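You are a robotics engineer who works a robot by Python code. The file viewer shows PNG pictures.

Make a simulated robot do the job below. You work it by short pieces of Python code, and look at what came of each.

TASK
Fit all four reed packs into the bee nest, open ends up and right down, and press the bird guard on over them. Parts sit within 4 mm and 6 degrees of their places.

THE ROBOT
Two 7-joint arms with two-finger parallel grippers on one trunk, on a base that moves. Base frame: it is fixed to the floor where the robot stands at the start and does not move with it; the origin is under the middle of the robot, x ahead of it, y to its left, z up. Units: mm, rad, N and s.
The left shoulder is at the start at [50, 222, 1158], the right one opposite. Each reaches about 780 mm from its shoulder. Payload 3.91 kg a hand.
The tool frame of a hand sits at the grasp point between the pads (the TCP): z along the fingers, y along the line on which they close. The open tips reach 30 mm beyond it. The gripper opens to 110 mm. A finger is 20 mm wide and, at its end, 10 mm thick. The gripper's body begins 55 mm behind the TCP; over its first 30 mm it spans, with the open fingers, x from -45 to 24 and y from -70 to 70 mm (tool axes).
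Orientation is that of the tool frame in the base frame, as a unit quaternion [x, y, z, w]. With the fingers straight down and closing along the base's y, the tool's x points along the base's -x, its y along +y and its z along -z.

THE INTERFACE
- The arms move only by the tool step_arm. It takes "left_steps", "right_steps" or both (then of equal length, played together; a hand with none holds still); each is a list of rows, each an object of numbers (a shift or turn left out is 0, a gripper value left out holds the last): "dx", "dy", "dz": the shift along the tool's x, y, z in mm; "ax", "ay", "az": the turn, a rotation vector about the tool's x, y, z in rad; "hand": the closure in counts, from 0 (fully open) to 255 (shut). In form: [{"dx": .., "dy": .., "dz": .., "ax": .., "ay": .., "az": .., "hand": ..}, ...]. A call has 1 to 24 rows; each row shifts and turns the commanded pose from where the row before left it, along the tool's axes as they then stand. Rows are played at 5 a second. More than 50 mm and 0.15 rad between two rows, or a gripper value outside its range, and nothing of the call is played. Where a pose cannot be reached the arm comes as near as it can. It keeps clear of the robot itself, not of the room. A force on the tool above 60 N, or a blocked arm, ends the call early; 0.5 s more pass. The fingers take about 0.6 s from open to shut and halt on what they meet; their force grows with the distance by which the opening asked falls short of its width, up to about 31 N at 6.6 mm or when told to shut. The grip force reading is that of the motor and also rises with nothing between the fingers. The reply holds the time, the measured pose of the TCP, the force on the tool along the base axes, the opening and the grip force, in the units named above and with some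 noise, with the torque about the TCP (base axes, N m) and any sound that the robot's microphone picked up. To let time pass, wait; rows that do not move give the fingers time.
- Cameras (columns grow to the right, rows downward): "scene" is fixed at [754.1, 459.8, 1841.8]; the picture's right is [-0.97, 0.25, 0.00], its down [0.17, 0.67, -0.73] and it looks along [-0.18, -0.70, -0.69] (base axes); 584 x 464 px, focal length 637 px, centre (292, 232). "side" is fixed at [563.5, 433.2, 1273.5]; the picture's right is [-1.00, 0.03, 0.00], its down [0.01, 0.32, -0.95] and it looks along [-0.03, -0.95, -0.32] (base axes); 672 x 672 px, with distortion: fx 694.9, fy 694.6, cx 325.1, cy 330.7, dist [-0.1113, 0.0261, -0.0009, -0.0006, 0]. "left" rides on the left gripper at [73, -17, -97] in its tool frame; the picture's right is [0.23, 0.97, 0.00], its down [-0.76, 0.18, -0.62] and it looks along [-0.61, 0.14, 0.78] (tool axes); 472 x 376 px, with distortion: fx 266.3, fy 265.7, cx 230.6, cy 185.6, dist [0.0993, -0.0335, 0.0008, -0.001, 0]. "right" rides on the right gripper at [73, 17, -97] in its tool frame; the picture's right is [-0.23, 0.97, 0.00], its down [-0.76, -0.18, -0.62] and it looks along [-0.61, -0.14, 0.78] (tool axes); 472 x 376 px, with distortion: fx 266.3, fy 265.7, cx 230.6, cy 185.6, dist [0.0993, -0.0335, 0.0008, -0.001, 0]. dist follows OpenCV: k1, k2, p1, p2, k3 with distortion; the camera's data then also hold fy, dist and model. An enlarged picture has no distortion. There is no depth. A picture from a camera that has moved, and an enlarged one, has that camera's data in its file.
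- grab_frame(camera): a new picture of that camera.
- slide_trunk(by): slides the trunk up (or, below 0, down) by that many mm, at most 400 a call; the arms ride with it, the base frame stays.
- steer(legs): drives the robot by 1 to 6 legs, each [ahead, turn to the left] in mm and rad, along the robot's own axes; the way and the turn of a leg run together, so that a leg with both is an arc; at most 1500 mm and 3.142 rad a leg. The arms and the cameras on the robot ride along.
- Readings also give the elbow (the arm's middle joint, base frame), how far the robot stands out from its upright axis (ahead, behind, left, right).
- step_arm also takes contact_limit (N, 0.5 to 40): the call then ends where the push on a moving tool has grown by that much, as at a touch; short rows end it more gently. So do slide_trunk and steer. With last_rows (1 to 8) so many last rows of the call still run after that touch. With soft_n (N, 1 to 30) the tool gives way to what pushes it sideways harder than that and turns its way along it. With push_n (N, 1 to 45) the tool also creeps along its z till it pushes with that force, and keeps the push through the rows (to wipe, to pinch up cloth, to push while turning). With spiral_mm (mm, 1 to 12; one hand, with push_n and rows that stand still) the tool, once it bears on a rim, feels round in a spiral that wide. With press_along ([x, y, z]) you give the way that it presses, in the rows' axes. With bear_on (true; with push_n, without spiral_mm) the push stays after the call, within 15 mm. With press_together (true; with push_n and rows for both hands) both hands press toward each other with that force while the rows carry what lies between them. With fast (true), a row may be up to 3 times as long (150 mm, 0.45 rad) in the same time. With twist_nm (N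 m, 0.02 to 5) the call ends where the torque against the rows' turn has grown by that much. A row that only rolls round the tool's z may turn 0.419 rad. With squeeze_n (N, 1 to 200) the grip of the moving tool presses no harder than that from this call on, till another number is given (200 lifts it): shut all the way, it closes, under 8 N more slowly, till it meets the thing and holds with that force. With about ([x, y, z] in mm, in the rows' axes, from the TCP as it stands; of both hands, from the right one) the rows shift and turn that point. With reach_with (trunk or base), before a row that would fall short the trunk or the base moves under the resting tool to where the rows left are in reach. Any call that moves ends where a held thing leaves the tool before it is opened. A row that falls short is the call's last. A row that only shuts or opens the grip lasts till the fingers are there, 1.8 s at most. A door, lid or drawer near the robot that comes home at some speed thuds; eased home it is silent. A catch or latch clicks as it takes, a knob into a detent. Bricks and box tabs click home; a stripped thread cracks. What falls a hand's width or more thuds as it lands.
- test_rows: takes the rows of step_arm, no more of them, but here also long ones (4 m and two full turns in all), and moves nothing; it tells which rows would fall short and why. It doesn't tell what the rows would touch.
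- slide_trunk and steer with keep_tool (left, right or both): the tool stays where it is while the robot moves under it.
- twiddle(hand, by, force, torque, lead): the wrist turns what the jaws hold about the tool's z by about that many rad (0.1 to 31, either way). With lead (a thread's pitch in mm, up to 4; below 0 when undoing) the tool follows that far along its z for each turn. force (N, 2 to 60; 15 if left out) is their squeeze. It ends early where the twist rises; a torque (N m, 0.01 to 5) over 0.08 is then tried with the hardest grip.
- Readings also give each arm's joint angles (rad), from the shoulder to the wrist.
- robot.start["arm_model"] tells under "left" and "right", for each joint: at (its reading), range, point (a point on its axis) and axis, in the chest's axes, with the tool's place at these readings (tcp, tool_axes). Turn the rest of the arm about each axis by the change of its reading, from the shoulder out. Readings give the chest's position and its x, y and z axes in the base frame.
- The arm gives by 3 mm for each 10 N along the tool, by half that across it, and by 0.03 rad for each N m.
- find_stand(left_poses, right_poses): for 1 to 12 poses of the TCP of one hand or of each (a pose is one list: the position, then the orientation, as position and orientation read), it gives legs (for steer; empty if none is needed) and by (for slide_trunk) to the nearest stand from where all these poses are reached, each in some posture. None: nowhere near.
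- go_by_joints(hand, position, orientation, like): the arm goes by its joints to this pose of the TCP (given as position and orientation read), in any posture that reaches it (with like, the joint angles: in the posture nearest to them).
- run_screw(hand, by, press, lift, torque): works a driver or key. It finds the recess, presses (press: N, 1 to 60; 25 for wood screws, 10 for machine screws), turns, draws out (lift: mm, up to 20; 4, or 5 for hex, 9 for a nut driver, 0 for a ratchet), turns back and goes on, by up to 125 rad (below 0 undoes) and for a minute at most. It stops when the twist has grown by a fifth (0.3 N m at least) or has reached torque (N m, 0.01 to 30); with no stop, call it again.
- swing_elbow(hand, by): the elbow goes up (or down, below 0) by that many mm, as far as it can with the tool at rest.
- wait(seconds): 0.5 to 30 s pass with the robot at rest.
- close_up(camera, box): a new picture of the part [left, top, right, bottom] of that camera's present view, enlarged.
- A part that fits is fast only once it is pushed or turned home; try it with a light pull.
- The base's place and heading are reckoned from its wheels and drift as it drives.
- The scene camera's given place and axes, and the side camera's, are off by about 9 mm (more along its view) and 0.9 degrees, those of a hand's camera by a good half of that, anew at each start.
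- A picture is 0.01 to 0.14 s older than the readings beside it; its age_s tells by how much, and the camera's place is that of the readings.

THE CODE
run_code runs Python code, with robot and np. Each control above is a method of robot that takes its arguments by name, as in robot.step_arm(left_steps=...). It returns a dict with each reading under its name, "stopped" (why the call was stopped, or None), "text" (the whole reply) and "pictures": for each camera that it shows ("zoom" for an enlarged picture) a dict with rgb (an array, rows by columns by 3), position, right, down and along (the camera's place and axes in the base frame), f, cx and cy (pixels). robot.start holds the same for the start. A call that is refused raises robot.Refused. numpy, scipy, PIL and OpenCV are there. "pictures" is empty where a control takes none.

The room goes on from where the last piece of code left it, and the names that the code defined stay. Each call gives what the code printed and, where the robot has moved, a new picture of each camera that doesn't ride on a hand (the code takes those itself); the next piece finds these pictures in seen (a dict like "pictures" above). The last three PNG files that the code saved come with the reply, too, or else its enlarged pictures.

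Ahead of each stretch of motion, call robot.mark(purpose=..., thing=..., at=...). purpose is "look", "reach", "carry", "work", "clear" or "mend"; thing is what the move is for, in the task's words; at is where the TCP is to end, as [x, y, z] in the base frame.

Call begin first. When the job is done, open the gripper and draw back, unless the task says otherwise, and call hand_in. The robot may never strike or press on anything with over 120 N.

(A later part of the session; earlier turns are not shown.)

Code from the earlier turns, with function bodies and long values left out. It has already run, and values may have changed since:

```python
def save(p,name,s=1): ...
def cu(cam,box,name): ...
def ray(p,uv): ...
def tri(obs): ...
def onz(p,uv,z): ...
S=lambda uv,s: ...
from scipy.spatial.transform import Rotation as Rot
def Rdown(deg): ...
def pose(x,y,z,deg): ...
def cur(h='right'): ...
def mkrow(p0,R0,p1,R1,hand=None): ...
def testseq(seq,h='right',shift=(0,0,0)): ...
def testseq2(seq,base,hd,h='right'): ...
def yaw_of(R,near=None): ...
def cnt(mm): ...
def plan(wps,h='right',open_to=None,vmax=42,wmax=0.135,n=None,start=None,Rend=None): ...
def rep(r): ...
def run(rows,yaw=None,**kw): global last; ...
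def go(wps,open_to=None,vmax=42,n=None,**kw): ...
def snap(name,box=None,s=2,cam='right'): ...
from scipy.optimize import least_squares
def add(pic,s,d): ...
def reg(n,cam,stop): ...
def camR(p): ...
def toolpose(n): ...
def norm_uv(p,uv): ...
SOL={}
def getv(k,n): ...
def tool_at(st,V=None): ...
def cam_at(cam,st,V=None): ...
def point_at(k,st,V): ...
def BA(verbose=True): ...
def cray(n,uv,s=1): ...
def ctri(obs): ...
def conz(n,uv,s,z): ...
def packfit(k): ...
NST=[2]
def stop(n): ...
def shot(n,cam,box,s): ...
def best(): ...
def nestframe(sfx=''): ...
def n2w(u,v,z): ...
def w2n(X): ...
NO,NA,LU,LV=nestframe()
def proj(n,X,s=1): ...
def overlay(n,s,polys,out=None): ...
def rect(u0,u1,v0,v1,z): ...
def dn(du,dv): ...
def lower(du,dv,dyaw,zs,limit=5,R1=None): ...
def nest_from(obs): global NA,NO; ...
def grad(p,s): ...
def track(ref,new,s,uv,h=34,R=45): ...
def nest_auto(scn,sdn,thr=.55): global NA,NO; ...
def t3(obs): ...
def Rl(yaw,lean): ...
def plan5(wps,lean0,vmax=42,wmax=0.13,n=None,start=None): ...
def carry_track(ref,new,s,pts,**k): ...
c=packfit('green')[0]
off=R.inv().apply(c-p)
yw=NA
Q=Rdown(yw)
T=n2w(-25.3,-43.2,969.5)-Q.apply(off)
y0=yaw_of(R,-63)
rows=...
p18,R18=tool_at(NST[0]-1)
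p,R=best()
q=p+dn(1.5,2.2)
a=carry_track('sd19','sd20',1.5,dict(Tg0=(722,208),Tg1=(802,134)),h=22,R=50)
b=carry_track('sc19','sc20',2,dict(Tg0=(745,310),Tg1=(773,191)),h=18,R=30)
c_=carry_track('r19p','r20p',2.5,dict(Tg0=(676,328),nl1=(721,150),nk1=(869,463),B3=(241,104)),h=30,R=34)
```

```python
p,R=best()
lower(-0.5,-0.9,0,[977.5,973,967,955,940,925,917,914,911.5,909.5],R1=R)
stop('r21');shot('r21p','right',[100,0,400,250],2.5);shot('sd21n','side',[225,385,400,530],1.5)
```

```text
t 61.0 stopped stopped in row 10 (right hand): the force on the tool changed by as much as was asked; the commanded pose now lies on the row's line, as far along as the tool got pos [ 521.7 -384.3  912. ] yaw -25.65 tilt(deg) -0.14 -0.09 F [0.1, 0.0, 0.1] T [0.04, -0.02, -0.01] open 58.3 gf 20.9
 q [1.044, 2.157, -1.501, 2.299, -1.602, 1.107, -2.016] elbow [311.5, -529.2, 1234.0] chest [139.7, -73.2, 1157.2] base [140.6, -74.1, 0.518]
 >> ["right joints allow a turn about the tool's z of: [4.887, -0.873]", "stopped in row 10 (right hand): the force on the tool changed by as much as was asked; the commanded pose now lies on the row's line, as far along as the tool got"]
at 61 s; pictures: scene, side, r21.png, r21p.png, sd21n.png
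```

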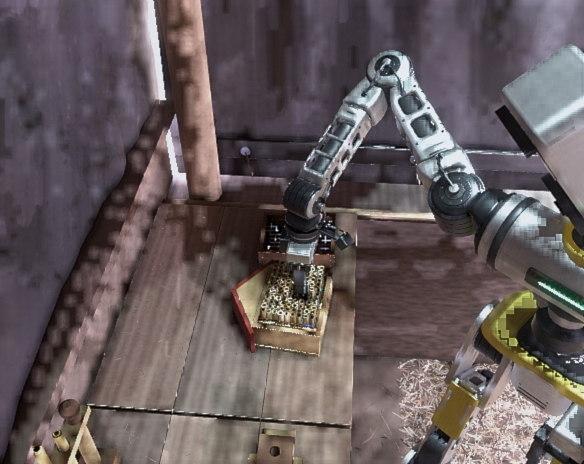

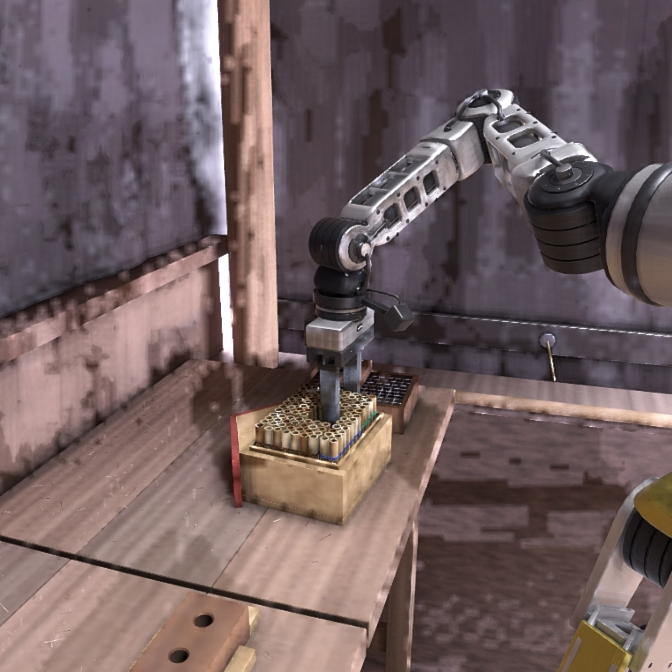

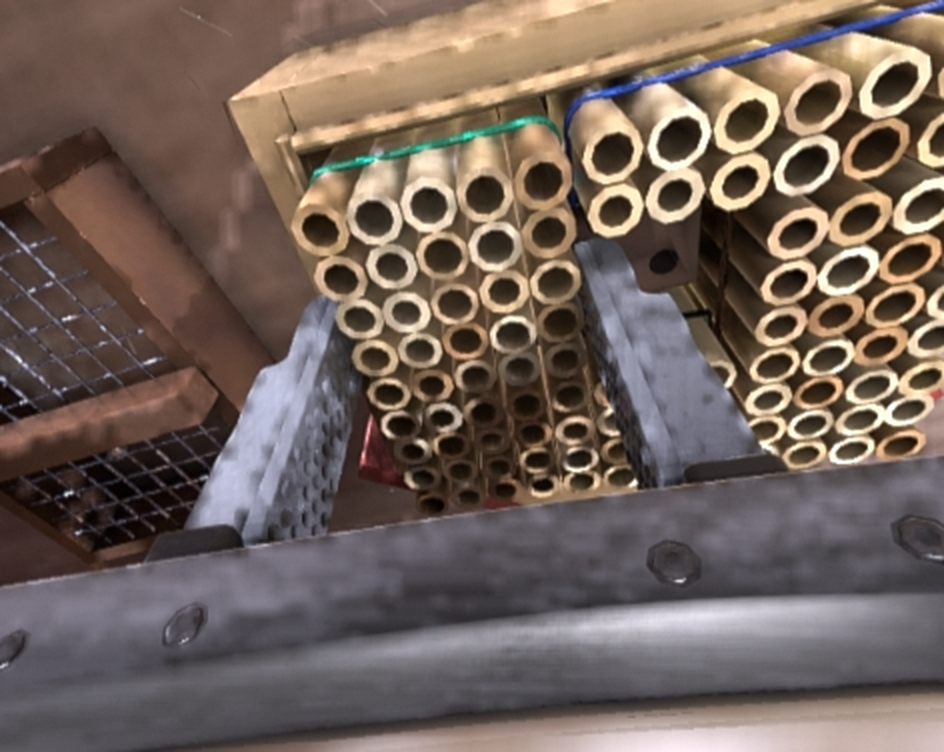

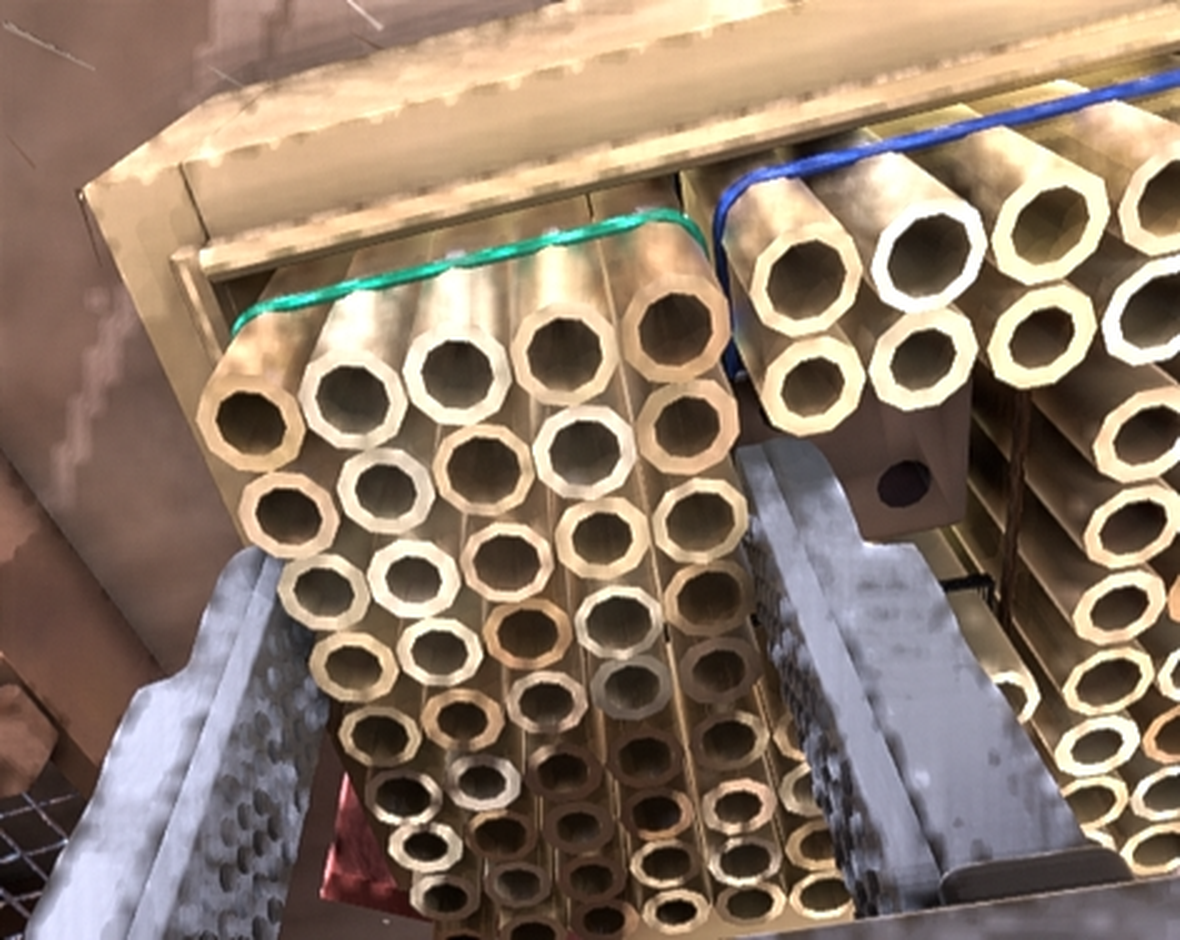

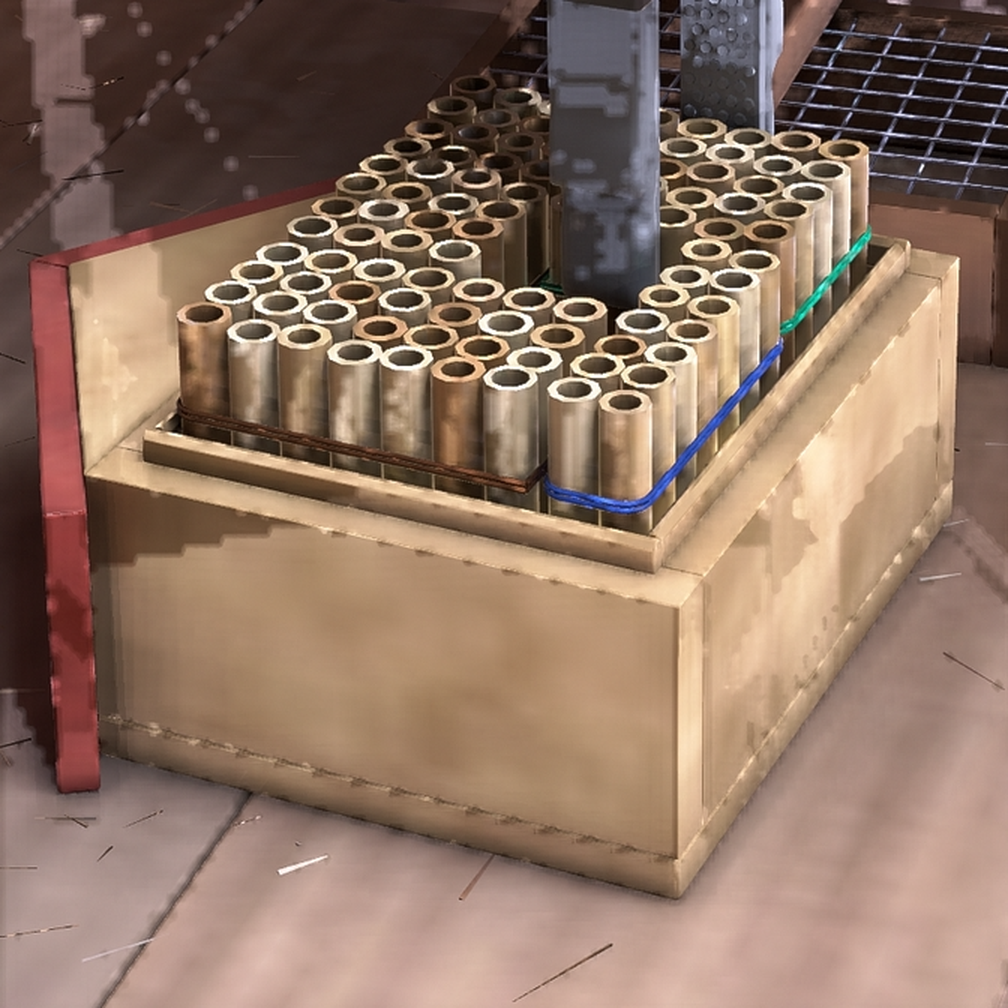

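```python
g={k:SOL[('p',k)] for k in ['gA','gB','gC','gD','hn','hf','gA0']}
for k in g:print(k,g[k])
gc=(g['gA']+g['gB']+g['gC']+g['gD'])/4;sv=(g['gA']-g['gB']+g['gC']-g['gD'])/2;lv=(g['gC']-g['gA']+g['gD']-g['gB'])/2
ga=(np.degrees(np.arctan2(sv[1],sv[0]))+np.degrees(np.arctan2(lv[1],lv[0]))+90)/2;print(gc,np.linalg.norm(sv),np.linalg.norm(lv),ga)
p,R=best();yw=ga-180
rows=plan5([(p[0]-1,p[1]-2,944,-26,0),(p[0]-10,p[1]-60,952,-48,0),(gc[0]+3,gc[1]+20,930,yw+6,0),(gc[0],gc[1],908,yw,0)],0)
for i,r_ in enumerate(rows):
    if i>=3:r_['hand']=int(cnt(max(40,68-6*(i-2))))
Q=Rdown(yw);Gp=np.array([gc[0],gc[1],874]);seq=[(Gp,Q),(Gp+[0,10,115],Q),(n2w(0,0,990),Rdown(NA)),(n2w(0,0,935),Rdown(NA))];ex=[];a,A_=np.array([gc[0],gc[1],908]),Q
for b,B_ in seq: ex.append(mkrow(a,A_,b,B_));a,A_=b,B_
tx=robot.test_rows(right_steps=rows+ex)['text'];print(len(rows),tx)
if 'every row' in tx:
    robot.mark(purpose='clear',thing='green-tied reed pack',at=[p[0],p[1],944])
    run([{'hand':int(cnt(68))}])
    robot.mark(purpose='reach',thing='bird guard',at=list(map(float,Gp)))
    run(rows,yaw=yw)
    stop('r22');shot('sd22n','side',[225,385,400,530],1.5);shot('r22p','right',[0,0,472,280],2.5);shot('sd22','side',[290,310,430,445],1.5);shot('sc22n','scene',[228,255,342,362],2)
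```

```text
gA [ 427.4 -471.6  841.5]
gB [ 385.5 -599.4  841.1]
gC [ 588.8 -527.   839.7]
gD [ 547.2 -653.7  840.6]
hn [ 506.9 -499.8  858. ]
hf [ 466.6 -624.8  858.9]
gA0 [ 427.2 -472.2  799.9]
[ 487.2 -562.9  840.7] 133.89133126605452 170.61324770213295 71.54088701545969
13 every row is in reach
t 61.5 stopped None pos [ 521.7 -384.3  912. ] yaw -25.65 tilt(deg) -0.14 -0.09 F [-0.6, 0.1, -0.1] T [-0.01, 0.0, 0.03] open 68.2 gf 0.0
 q [1.044, 2.157, -1.501, 2.299, -1.604, 1.107, -2.016] elbow [311.5, -529.2, 1234.0] chest [139.7, -73.2, 1157.2] base [140.6, -74.1, 0.518]
 >> ['left_mean force: [0.34, -0.22, -0.39]', 'right_mean force: [0.38, -0.01, 0.03]', "right joints allow a turn about the tool's z of: [4.887, -0.873]"]
t 64.6 stopped None pos [ 486.4 -562.   909. ] yaw -108.55 tilt(deg) 0.00 0.00 F [0.3, 0.9, 0.8] T [-0.03, 0.02, -0.01] open 40.3 gf 0.1
 q [1.103, 2.388, -1.735, 1.869, -1.356, 1.016, -1.333] elbow [241.2, -524.0, 1250.0] chest [140.0, -73.5, 1158.0] base [140.6, -74.1, 0.518]
 >> ["right joints allow a turn about the tool's z of: [6.109, -1.571]"]
at 65 s; pictures: scene, side, r22p.png, sd22.png, sc22n.png
```

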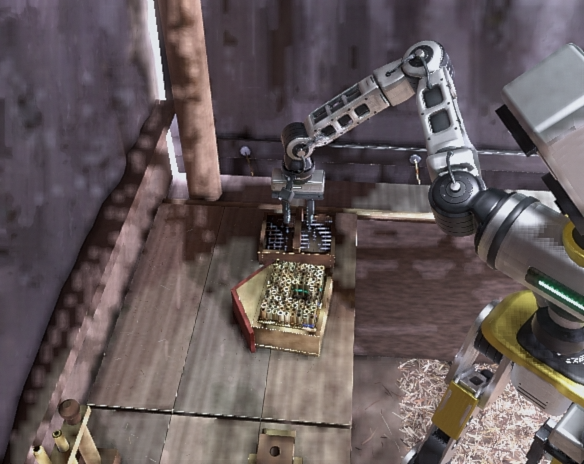

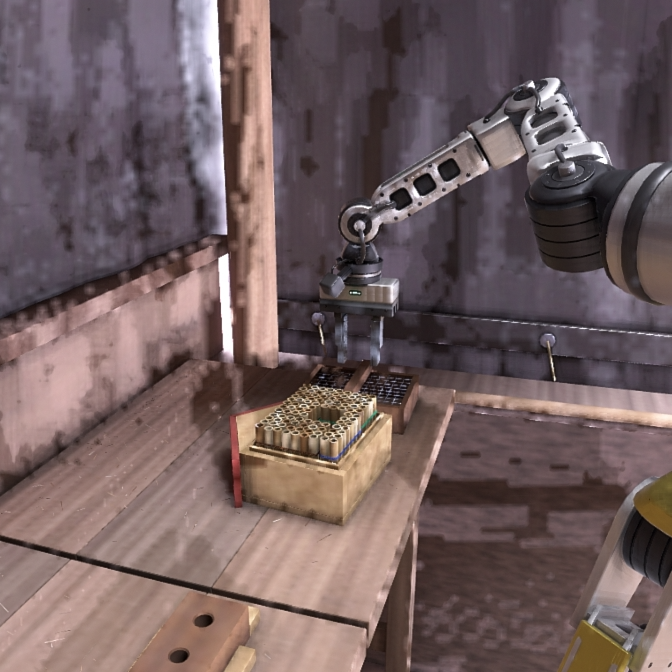

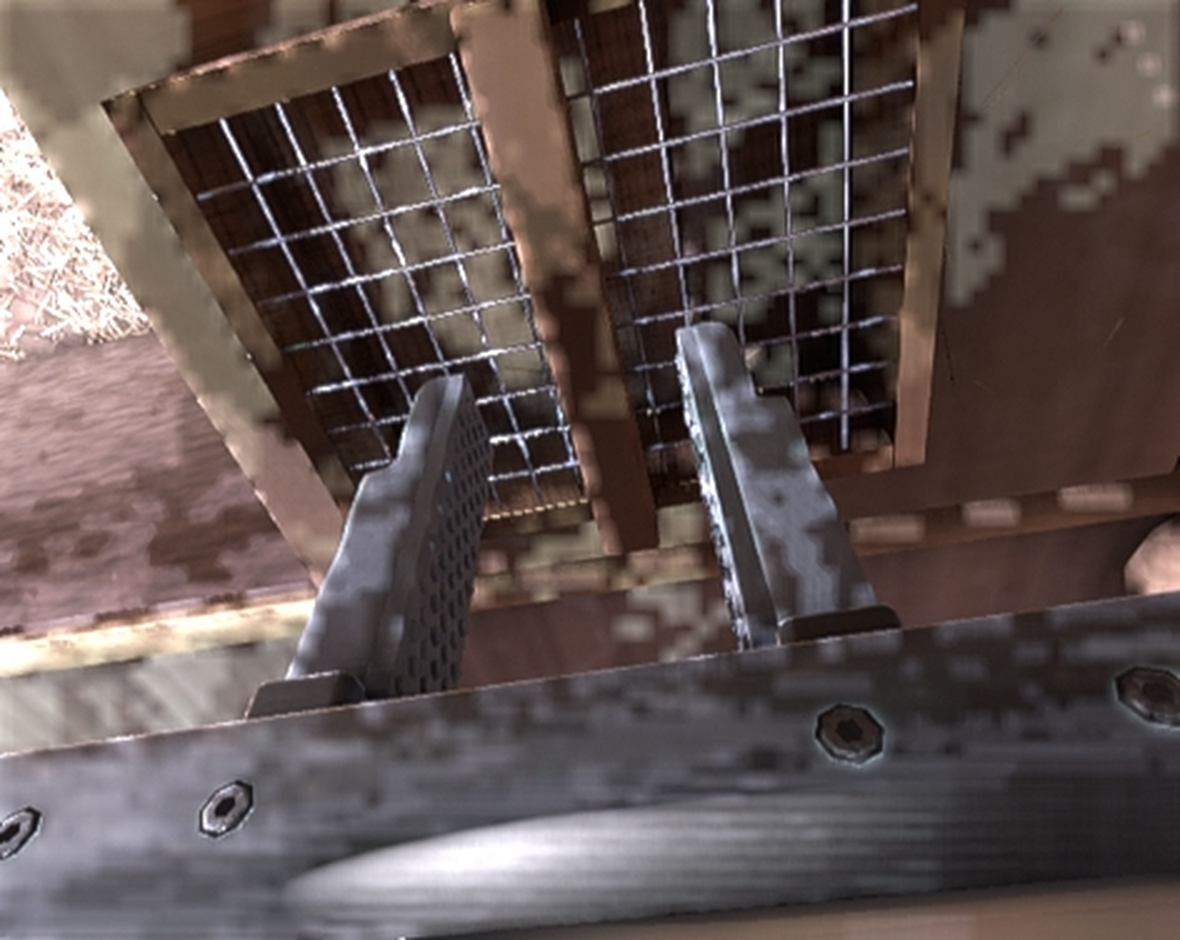

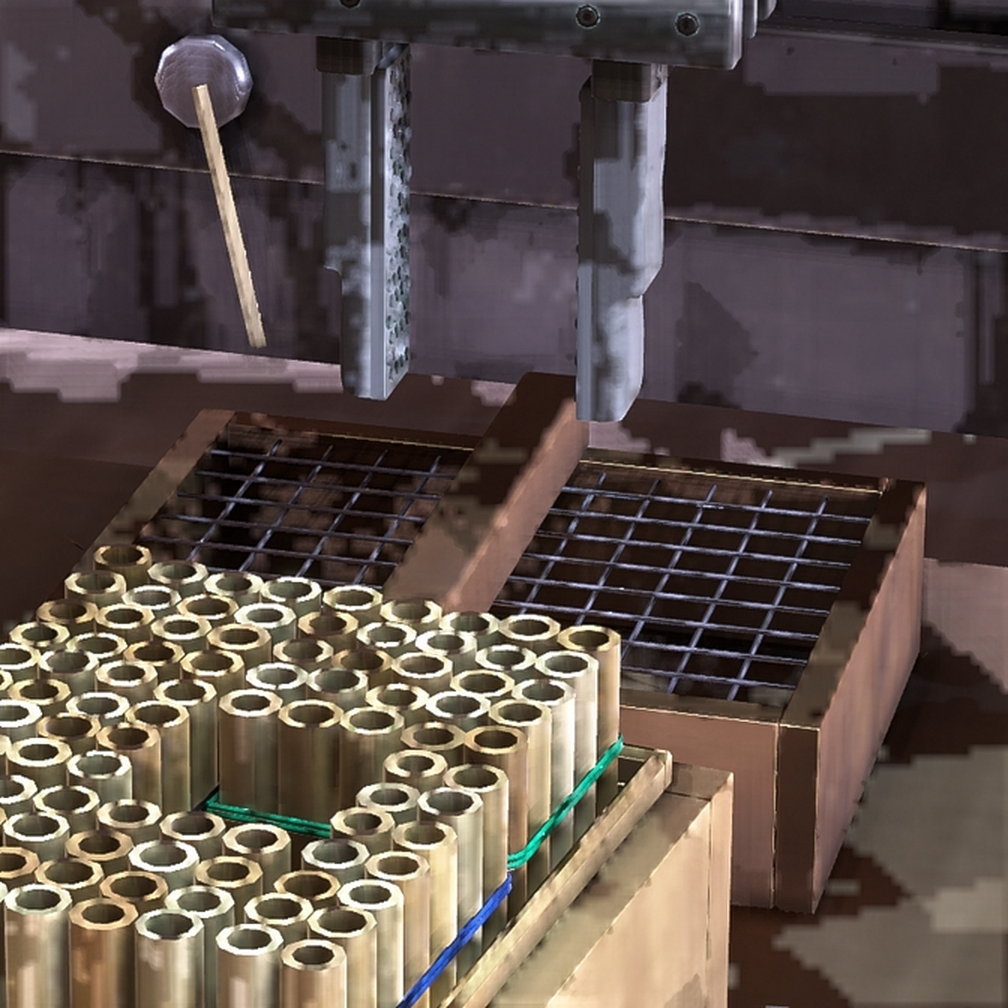

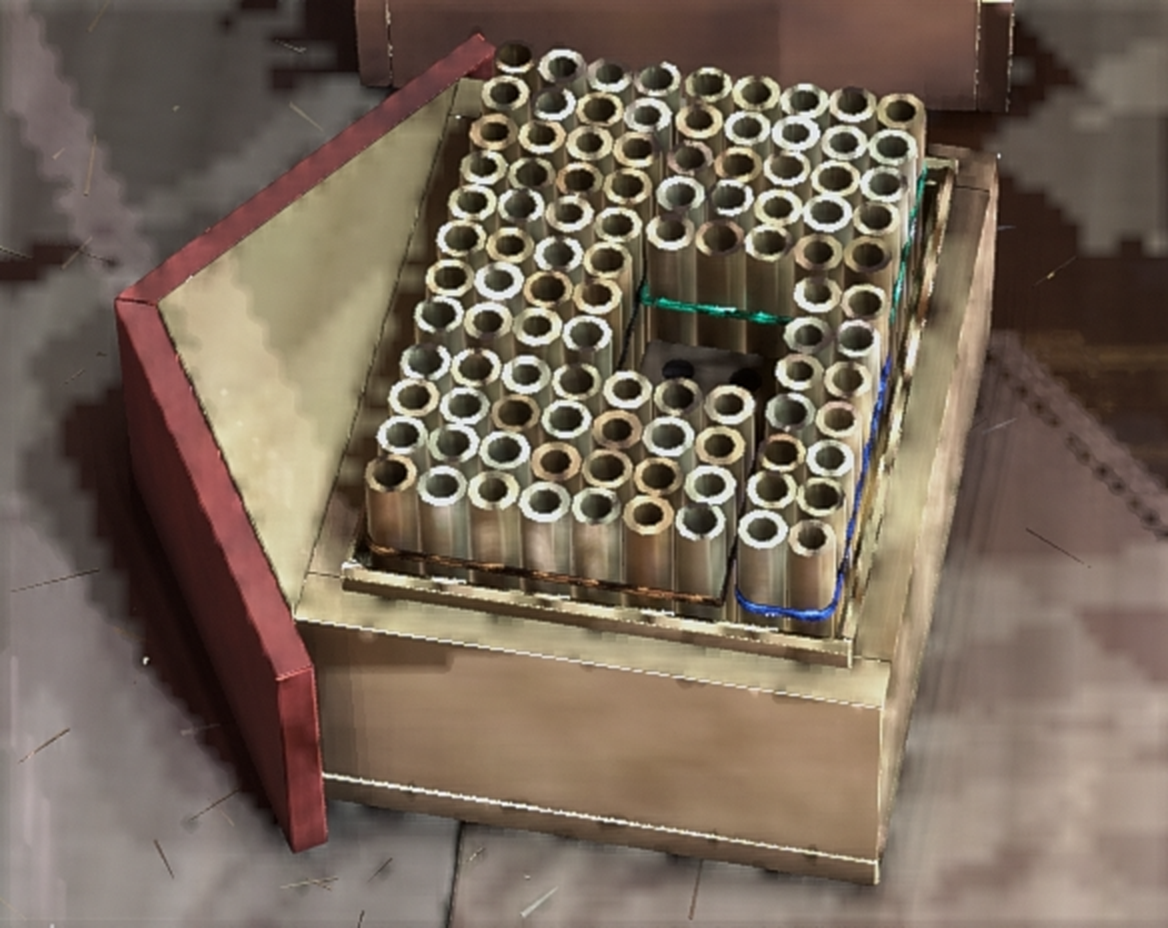

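```python
add('r22p',2.5,dict(gA=(101,102),gD=(924,462)));add('sd22',1.5,{'F++':(383,399),'F+-':(578,418)})
BA(False);nest_auto('sc22n','sd22n')
for k,a,b in [('green',(900,109),(589,638)),('green',(670,232),(249,703)),('blue',(813,537),(314,954)),('blue',(862,300),(475,776)),('black',(514,57),(121,556)),('black',(588,334),(99,765)),('brown',(701,521),(169,924))]:
    print(k,t3([('sc22n',a,2),('sd22',b,1.5)]))
g={k:SOL[('p',k)] for k in ['gA','gB','gC','gD','hn','hf','gA0']}
gc=(g['gA']+g['gB']+g['gC']+g['gD'])/4;p,R=best();print(gc,(g['hn']+g['hf'])/2,p,yaw_of(R,-108))
Gp=np.array([gc[0],gc[1],gc[2]+32]);
rows=[mkrow(p+(Gp-p)*a,R,p+(Gp-p)*b,R) for a,b in((0,.3),(.3,.8),(.8,1))]
run(rows)
run([{'hand':255}],squeeze_n=200)
stop('r23');shot('r23p','right',[0,0,472,280],2.5);shot('sd23','side',[290,310,430,445],1.5)
```

```text
rms mm 0.22 worst [('r1', 'apex', [0.3, -1.4]), ('sd8', 'F--', [-0.4, -1.2]), ('r3p', 'F-+', [-0.3, -1.1]), ('r2p', 'apex', [-1.1, -0.1]), ('sd4', 'F+-', [0.8, 0.7]), ('r8p', 'F--', [0.1, 1.0])]
nest shift [0.89, -0.37, -0.04] rms 0.19 n 15
green (array([-45.3, -66. , 898.5]), [0.01, 0.01])
green (array([  1.1, -18.1, 897.6]), [0.0, 0.0])
blue (array([-47.6,  65.8, 899. ]), [0.09, 0.09])
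blue (array([-46.6,  -5.6, 898. ]), [0.2, 0.2])
black (array([ 48.4, -65. , 899.2]), [0.07, 0.07])
black (array([ 13.3,  17.4, 899.1]), [0.16, 0.16])
brown (array([-22.5,  66.4, 899.4]), [0.09, 0.09])
[ 487.2 -562.9  840.6] [ 486.7 -562.3  858.3] [ 486.5 -562.1  909.3] -108.68589574906537
t 65.6 stopped None pos [ 486.  -564.4  871.9] yaw -108.55 tilt(deg) -0.09 -0.07 F [1.0, -0.1, -1.2] T [0.02, 0.03, 0.03] open 40.3 gf 0.0
 q [1.124, 2.316, -1.852, 1.829, -1.395, 0.913, -1.318] elbow [259.5, -527.0, 1234.0] chest [140.2, -73.6, 1158.0] base [140.6, -74.1, 0.518]
 >> ["right joints allow a turn about the tool's z of: [6.109, -1.571]"]
t 66.1 stopped None pos [ 486.  -564.4  872. ] yaw -108.55 tilt(deg) 0.07 -0.09 F [0.3, -1.2, 0.3] T [0.11, 0.06, 0.01] open 15.4 gf 31.0
 q [1.124, 2.316, -1.852, 1.829, -1.395, 0.913, -1.318] elbow [259.5, -527.0, 1234.0] chest [140.1, -73.5, 1158.0] base [140.6, -74.1, 0.518]
 >> ['left_mean force: [0.02, 0.06, 0.18]', 'right_mean force: [-0.14, -0.03, 0.22]', "right joints allow a turn about the tool's z of: [6.109, -1.571]"]
at 66 s; pictures: scene, side, r23.png, r23p.png, sd23.png
```

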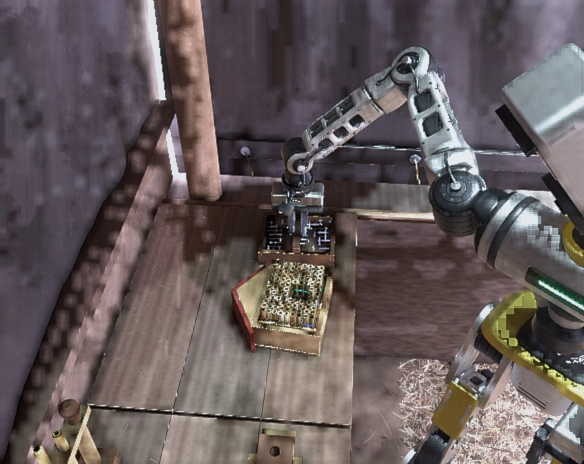

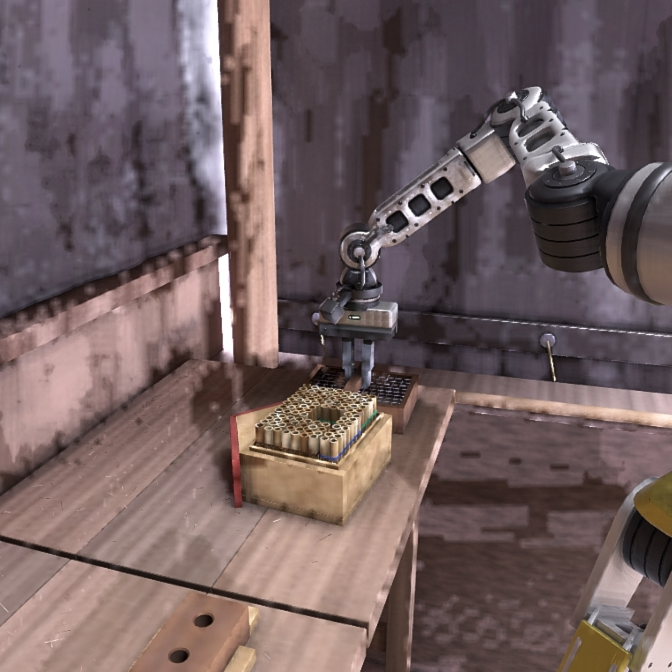

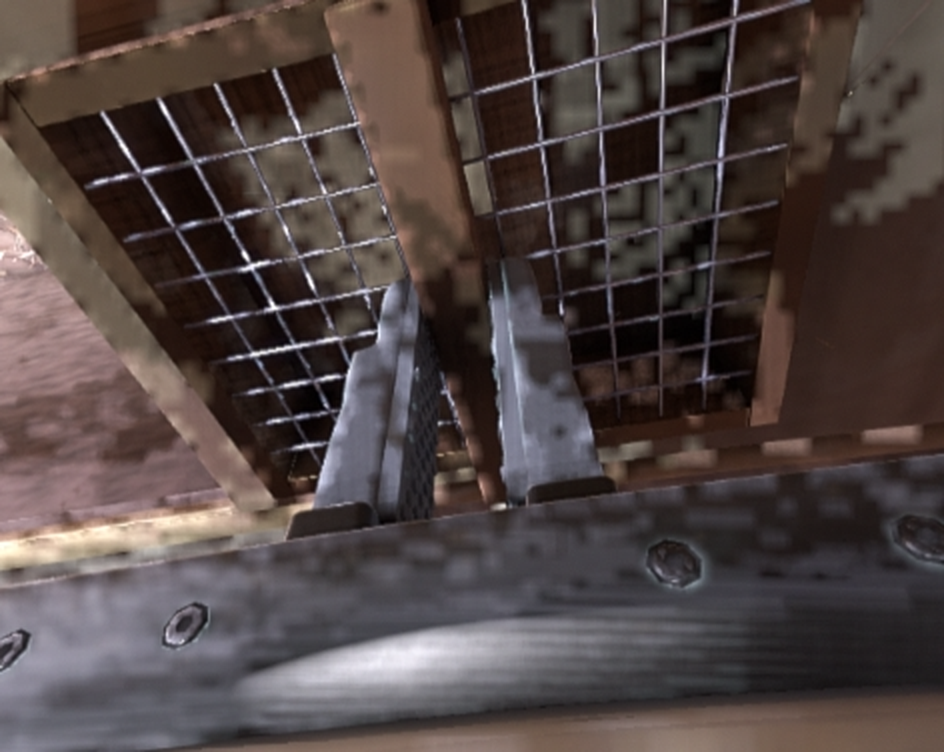

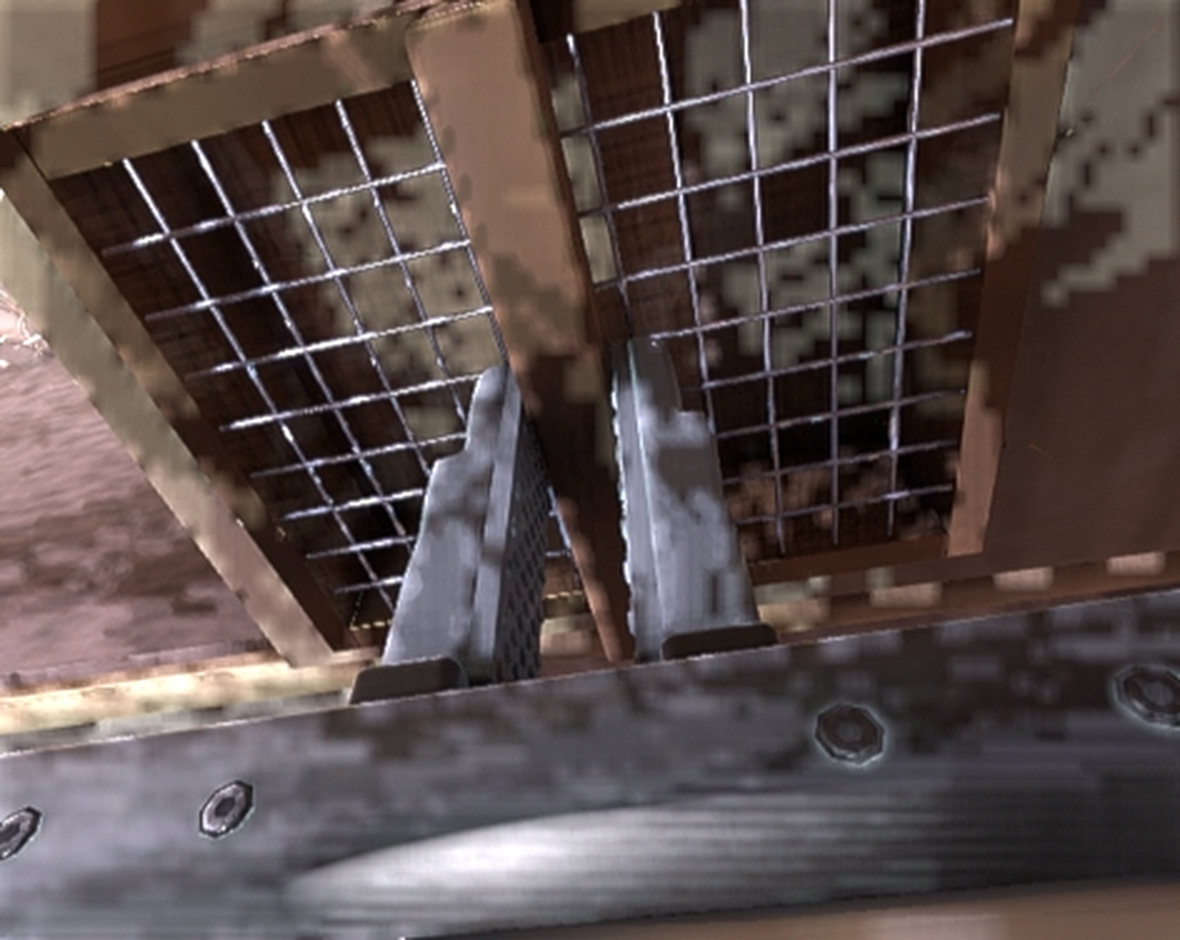

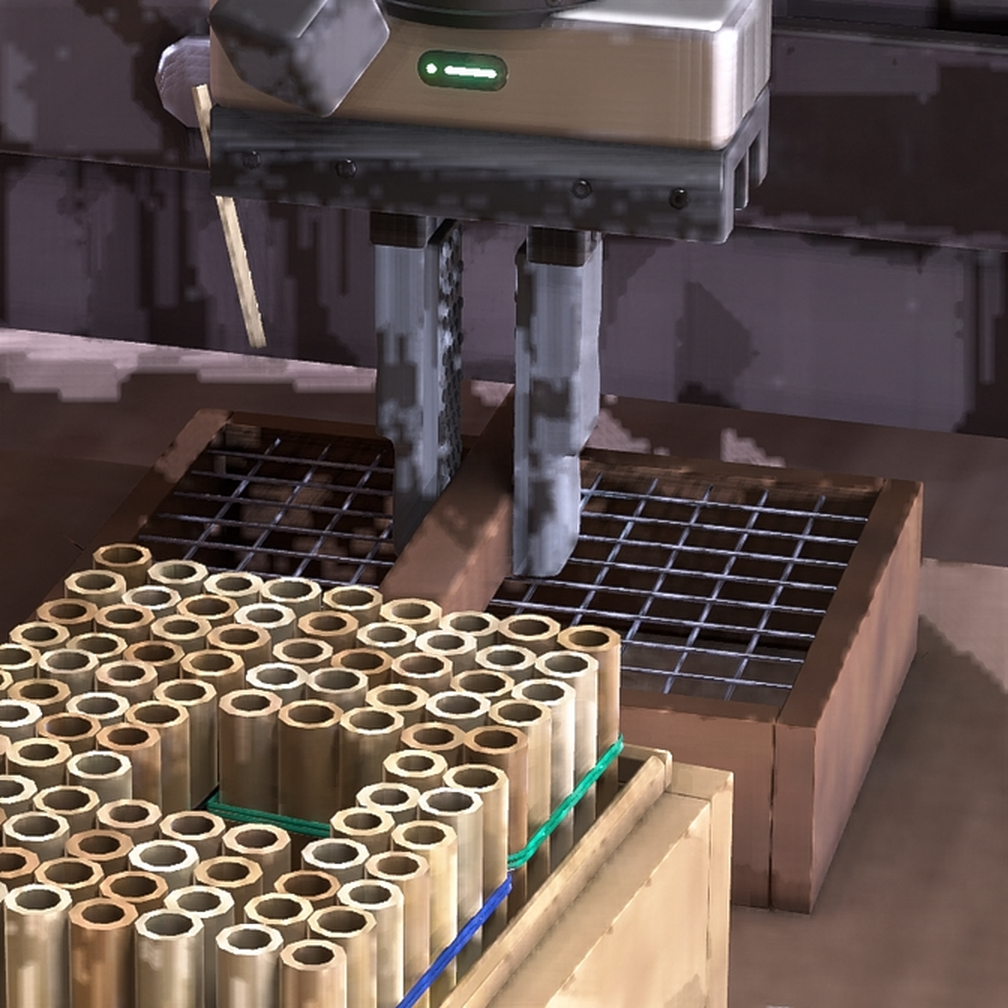

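```python
p,R=best();y0=yaw_of(R,-108);off=R.inv().apply(gc-p);print(off)
yw=NA;T=n2w(0,0,953)
rows=plan5([(p[0]-2,p[1]-2,935,y0,0),(p[0]+4,p[1]+14,992,y0+8,0),(T[0]-8,T[1]-30,1000,yw-5,0),(T[0],T[1],986,yw,0),(T[0],T[1],T[2],yw,0)],0,vmax=32,wmax=0.11)
print(len(rows),robot.test_rows(right_steps=rows)['text'])
robot.mark(purpose='carry',thing='bird guard',at=[T[0],T[1],940])
run(rows,yaw=yw);print(T)
stop('r24');shot('r24p','right',[0,0,472,280],2.5);shot('sd24','side',[225,360,405,520],1.5);shot('sc24','scene',[228,240,346,358],2)
```

```text
[ 1.5 -0.9 31.2]
19 every row is in reach
t 70.3 stopped None pos [ 550.8 -351.3  952.5] yaw -25.77 tilt(deg) 0.03 0.11 F [0.9, -0.3, -0.9] T [0.01, 0.01, 0.05] open 15.4 gf 30.8
 q [0.984, 2.065, -1.25, 2.279, -1.496, 1.241, -1.927] elbow [338.9, -524.6, 1235.3] chest [140.1, -73.6, 1158.3] base [140.6, -74.1, 0.518]
 >> ["right joints allow a turn about the tool's z of: [4.887, -1.047]"]
[ 552.  -352.1  953. ]
at 70 s; pictures: scene, side, r24p.png, sd24.png, sc24.png
```

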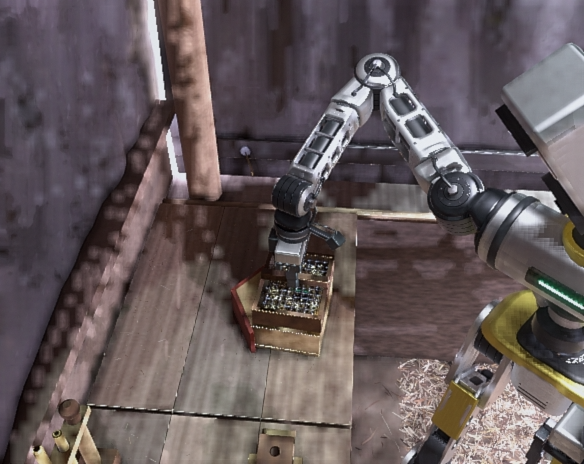

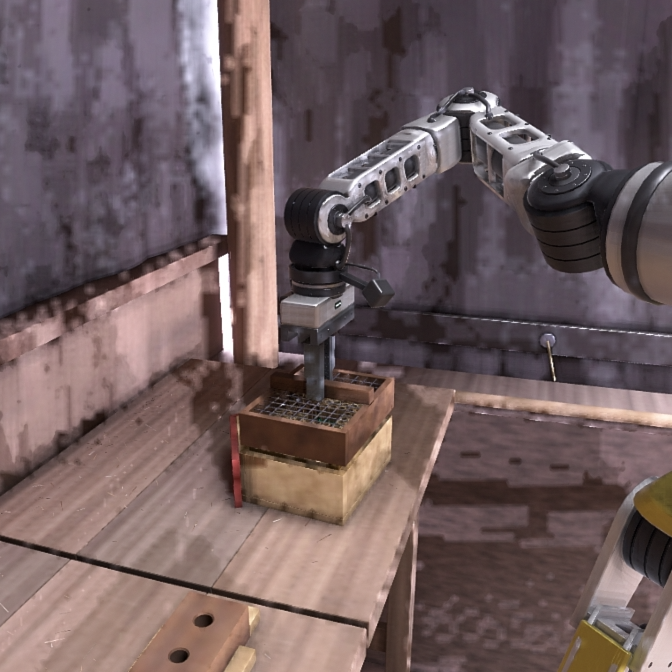

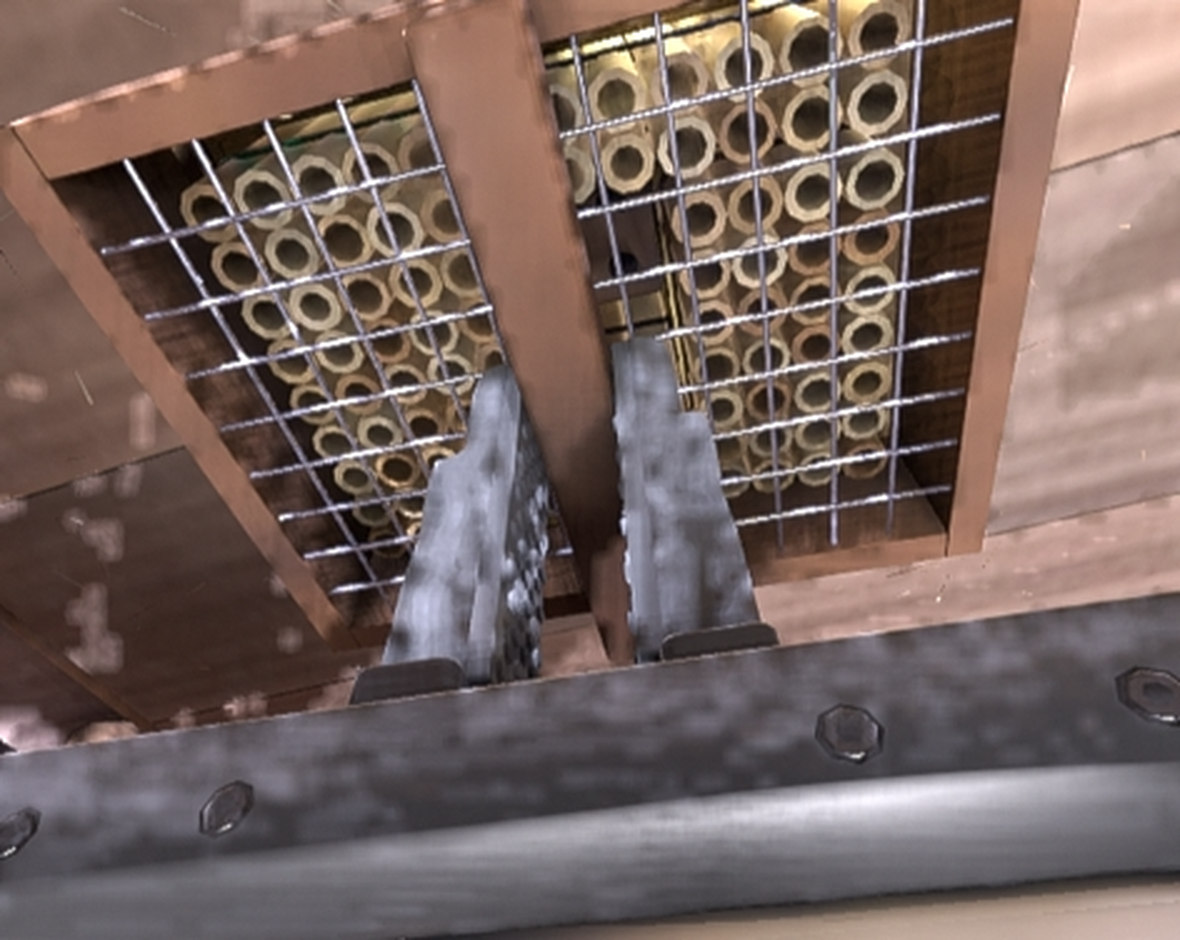

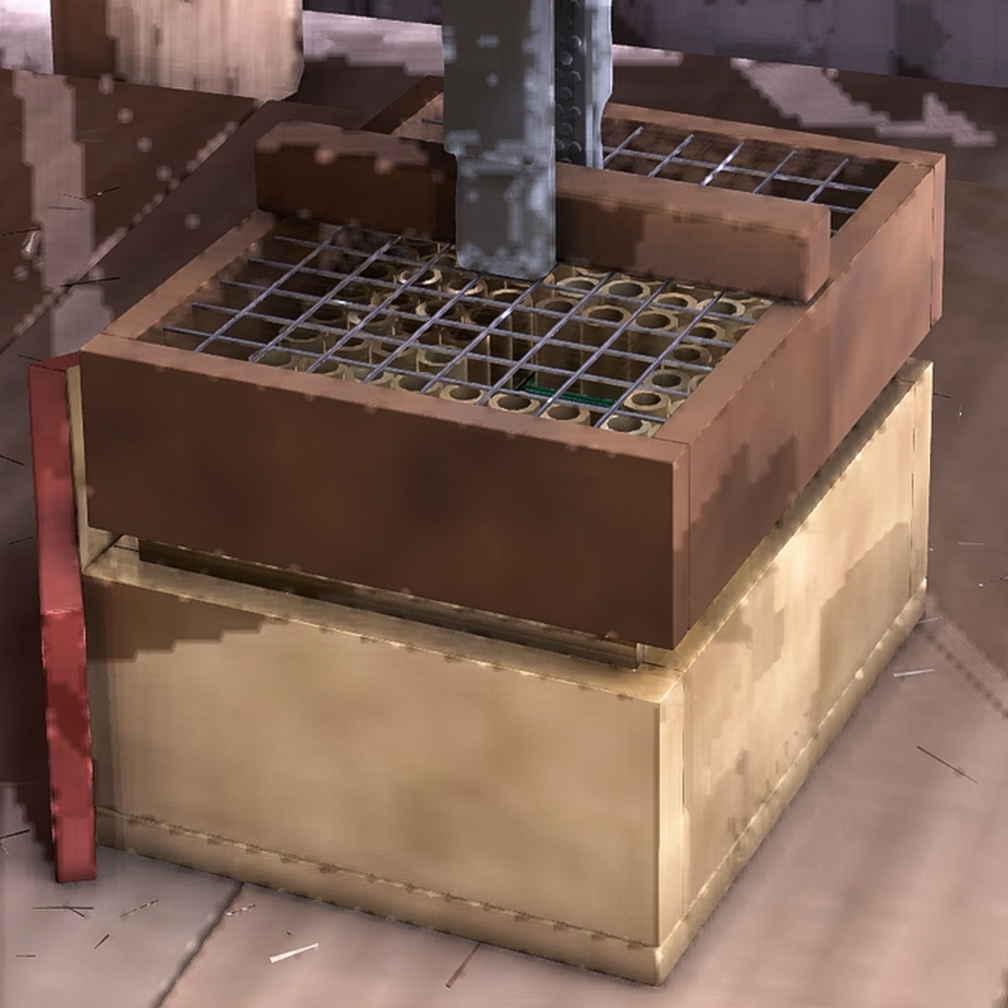

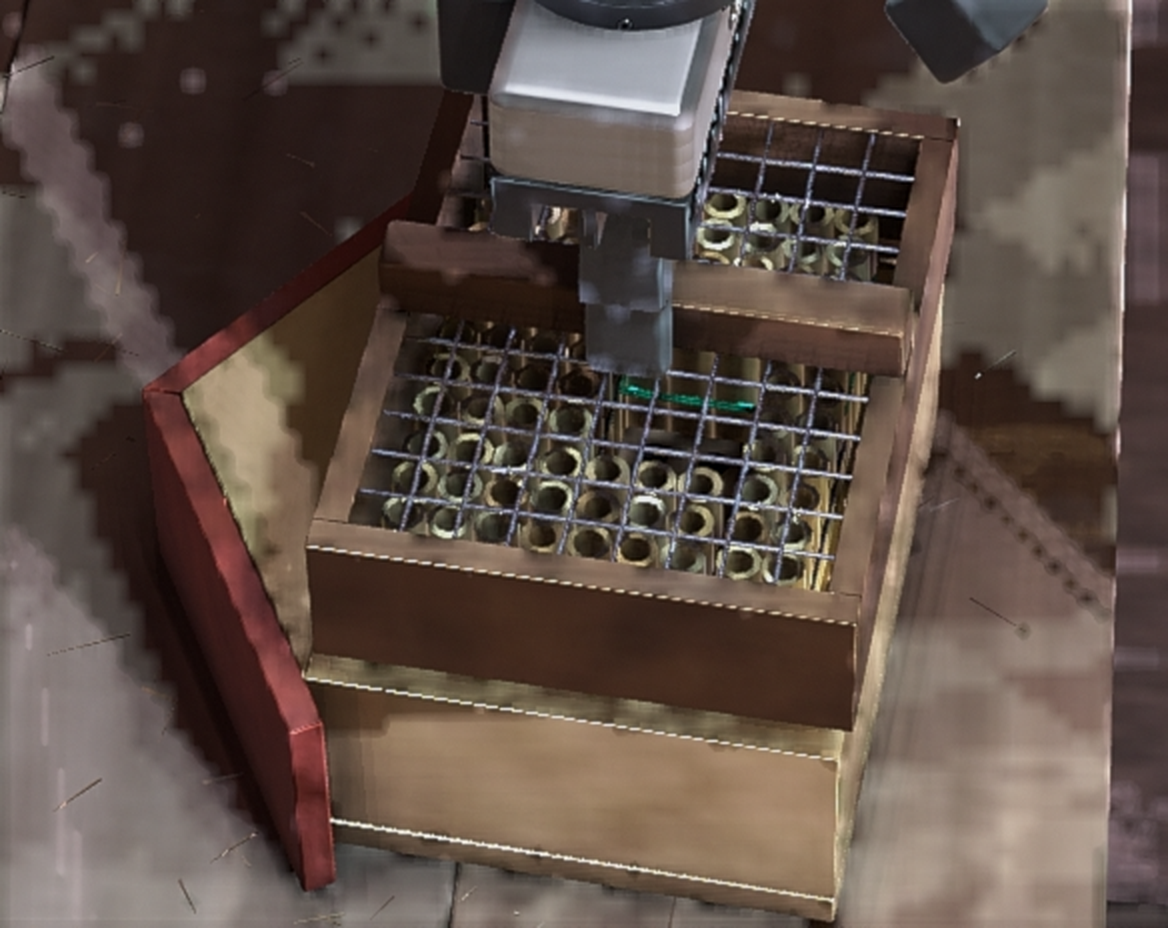

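```python
for k,a,b in [('gA top',(673,462),(855,623)),('gA bot',(673,650),(851,730)),('gC top',(78,349),(306,546)),('gC bot',(89,526),(312,652)),('gB top',(946,155),(958,119)),('nest A',(660,702),(837,758)),('nest C',(82,574),(305,677))]:
    print(k,t3([('sd24',a,1.5),('sc24',b,2)]))
print(w2n(best()[0]))
for k,uv in dict(gCtop=(982,551),inC=(947,533),inB=(50,179)).items():print(k,w2n(conz('r24p',uv,2.5,921.3)))
```

```text
gA top (array([-70. ,  86.1, 922.2]), [0.02, 0.02])
gA bot (array([-69.8,  85.2, 879.9]), [0.04, 0.04])
gC top (array([ 63.5,  87.8, 922.3]), [0.16, 0.16])
gC bot (array([ 64.5,  86.2, 879.7]), [0.22, 0.22])
gB top (array([-69.2, -84.3, 921.2]), [0.15, 0.15])
nest A (array([-66.5,  84.2, 866.7]), [0.12, 0.12])
nest C (array([ 67.6,  84.6, 866.8]), [0.02, 0.02])
[ -0.9   0.6 951.9]
gCtop [ 64.6  86.8 921.3]
inC [ 56.4  77.9 921.3]
inB [-61.  -76.4 921.3]
at 70 s; pictures: none, as the robot has not moved
```

```python
add('r24p',2.5,dict(ml0=(878,30),mb1=(875,179),nb0b=(864,460),mg1=(208,209)))
add('sc22n',2,dict(ml0=(813,537),mb1=(701,521),mg1=(900,109)));add('sd22',1.5,dict(ml0=(314,954),mb1=(169,924),mg1=(589,638)))
BA(False);nest_auto('sc22n','sd22n');print(w2n(best()[0]),SOL[('s',NST[0])])
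def guard_fit(obs,x0=(0,0,921,0,0,0)):
    def X_of(x,l):
        Rg=Rot.from_euler('zyx',x[3:6],degrees=True);return n2w(*(Rg.apply(l)+x[:3]))
    def loc(x,k):
        su,sv,kind=k;hu,hv=LU/2,LV/2
        return np.array({'top':[su*hu,sv*hv,0],'bot':[su*hu,sv*hv,-x[6]],'in':[su*(hu-x[7]),sv*(hv-x[7]),0],'seam':[su*hu,sv*(hv-x[7]),0],'seamb':[su*hu,sv*(hv-x[7]),-x[6]]}[kind])
    def f(x):
        out=[]
        for n,s,k,uv in obs:
            o,d=cray(n,uv,s);w=X_of(x,loc(x,k))-o;out.append(w-d*(w@d))
        return np.concatenate(out)
    r=least_squares(f,np.r_[x0,42,8],loss='soft_l1',f_scale=.3);print('guard u,v,ztop,yaw,pitch,roll,h,t',np.round(r.x,2).tolist(),'res',np.linalg.norm(f(r.x).reshape(-1,3),axis=1));return r.x
gobs=[('sd24',1.5,(-1,1,'top'),(673,462)),('sc24',2,(-1,1,'top'),(855,623)),('sd24',1.5,(-1,1,'bot'),(673,650)),('sc24',2,(-1,1,'bot'),(851,730)),
('sd24',1.5,(1,1,'top'),(78,349)),('sc24',2,(1,1,'top'),(306,546)),('sd24',1.5,(1,1,'bot'),(89,526)),('sc24',2,(1,1,'bot'),(312,652)),
('sd24',1.5,(-1,-1,'top'),(946,155)),('sc24',2,(-1,-1,'top'),(958,119)),('sd24',1.5,(-1,1,'seam'),(690,443)),('sd24',1.5,(-1,-1,'seam'),(936,166)),('sc24',2,(1,1,'seam'),(314,519)),('sc24',2,(-1,1,'seam'),(859,595)),
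('r24p',2.5,(1,1,'top'),(982,551)),('r24p',2.5,(1,1,'in'),(947,533)),('r24p',2.5,(-1,-1,'in'),(50,179)),('r24p',2.5,(-1,-1,'seam'),(12,127)),('r24p',2.5,(1,1,'seam'),(946,555))]
gx=guard_fit(gobs)
shot('sd24A','side',[325,425,365,480],1.5);shot('sd24C','side',[228,405,278,460],1.5)
```

```text
rms mm 0.22 worst [('r1', 'apex', [0.3, -1.5]), ('sd8', 'F--', [-0.4, -1.2]), ('r3p', 'F-+', [-0.3, -1.1]), ('r2p', 'apex', [-1.1, -0.1]), ('sd4', 'F+-', [0.7, 0.7]), ('r1', 'h4', [-1.0, -0.2])]
nest shift [0.89, -0.37, -0.04] rms 0.19 n 15
[ -0.4   1.3 952.1] [ 0.8  0.4  0.2  0.  -0.1  0.7]
guard u,v,ztop,yaw,pitch,roll,h,t [-2.48, 1.56, 921.89, 0.4, 0.06, 0.2, 41.65, 8.14] res [0.2 0.1 0.3 0.3 0.5 0.5 0.1 0.8 0.8 0.4 0.5 1.  0.2 0.4 0.5 0.6 0.3 0.4 0.1]
at 70 s; pictures: sd24A.png, sd24C.png
```

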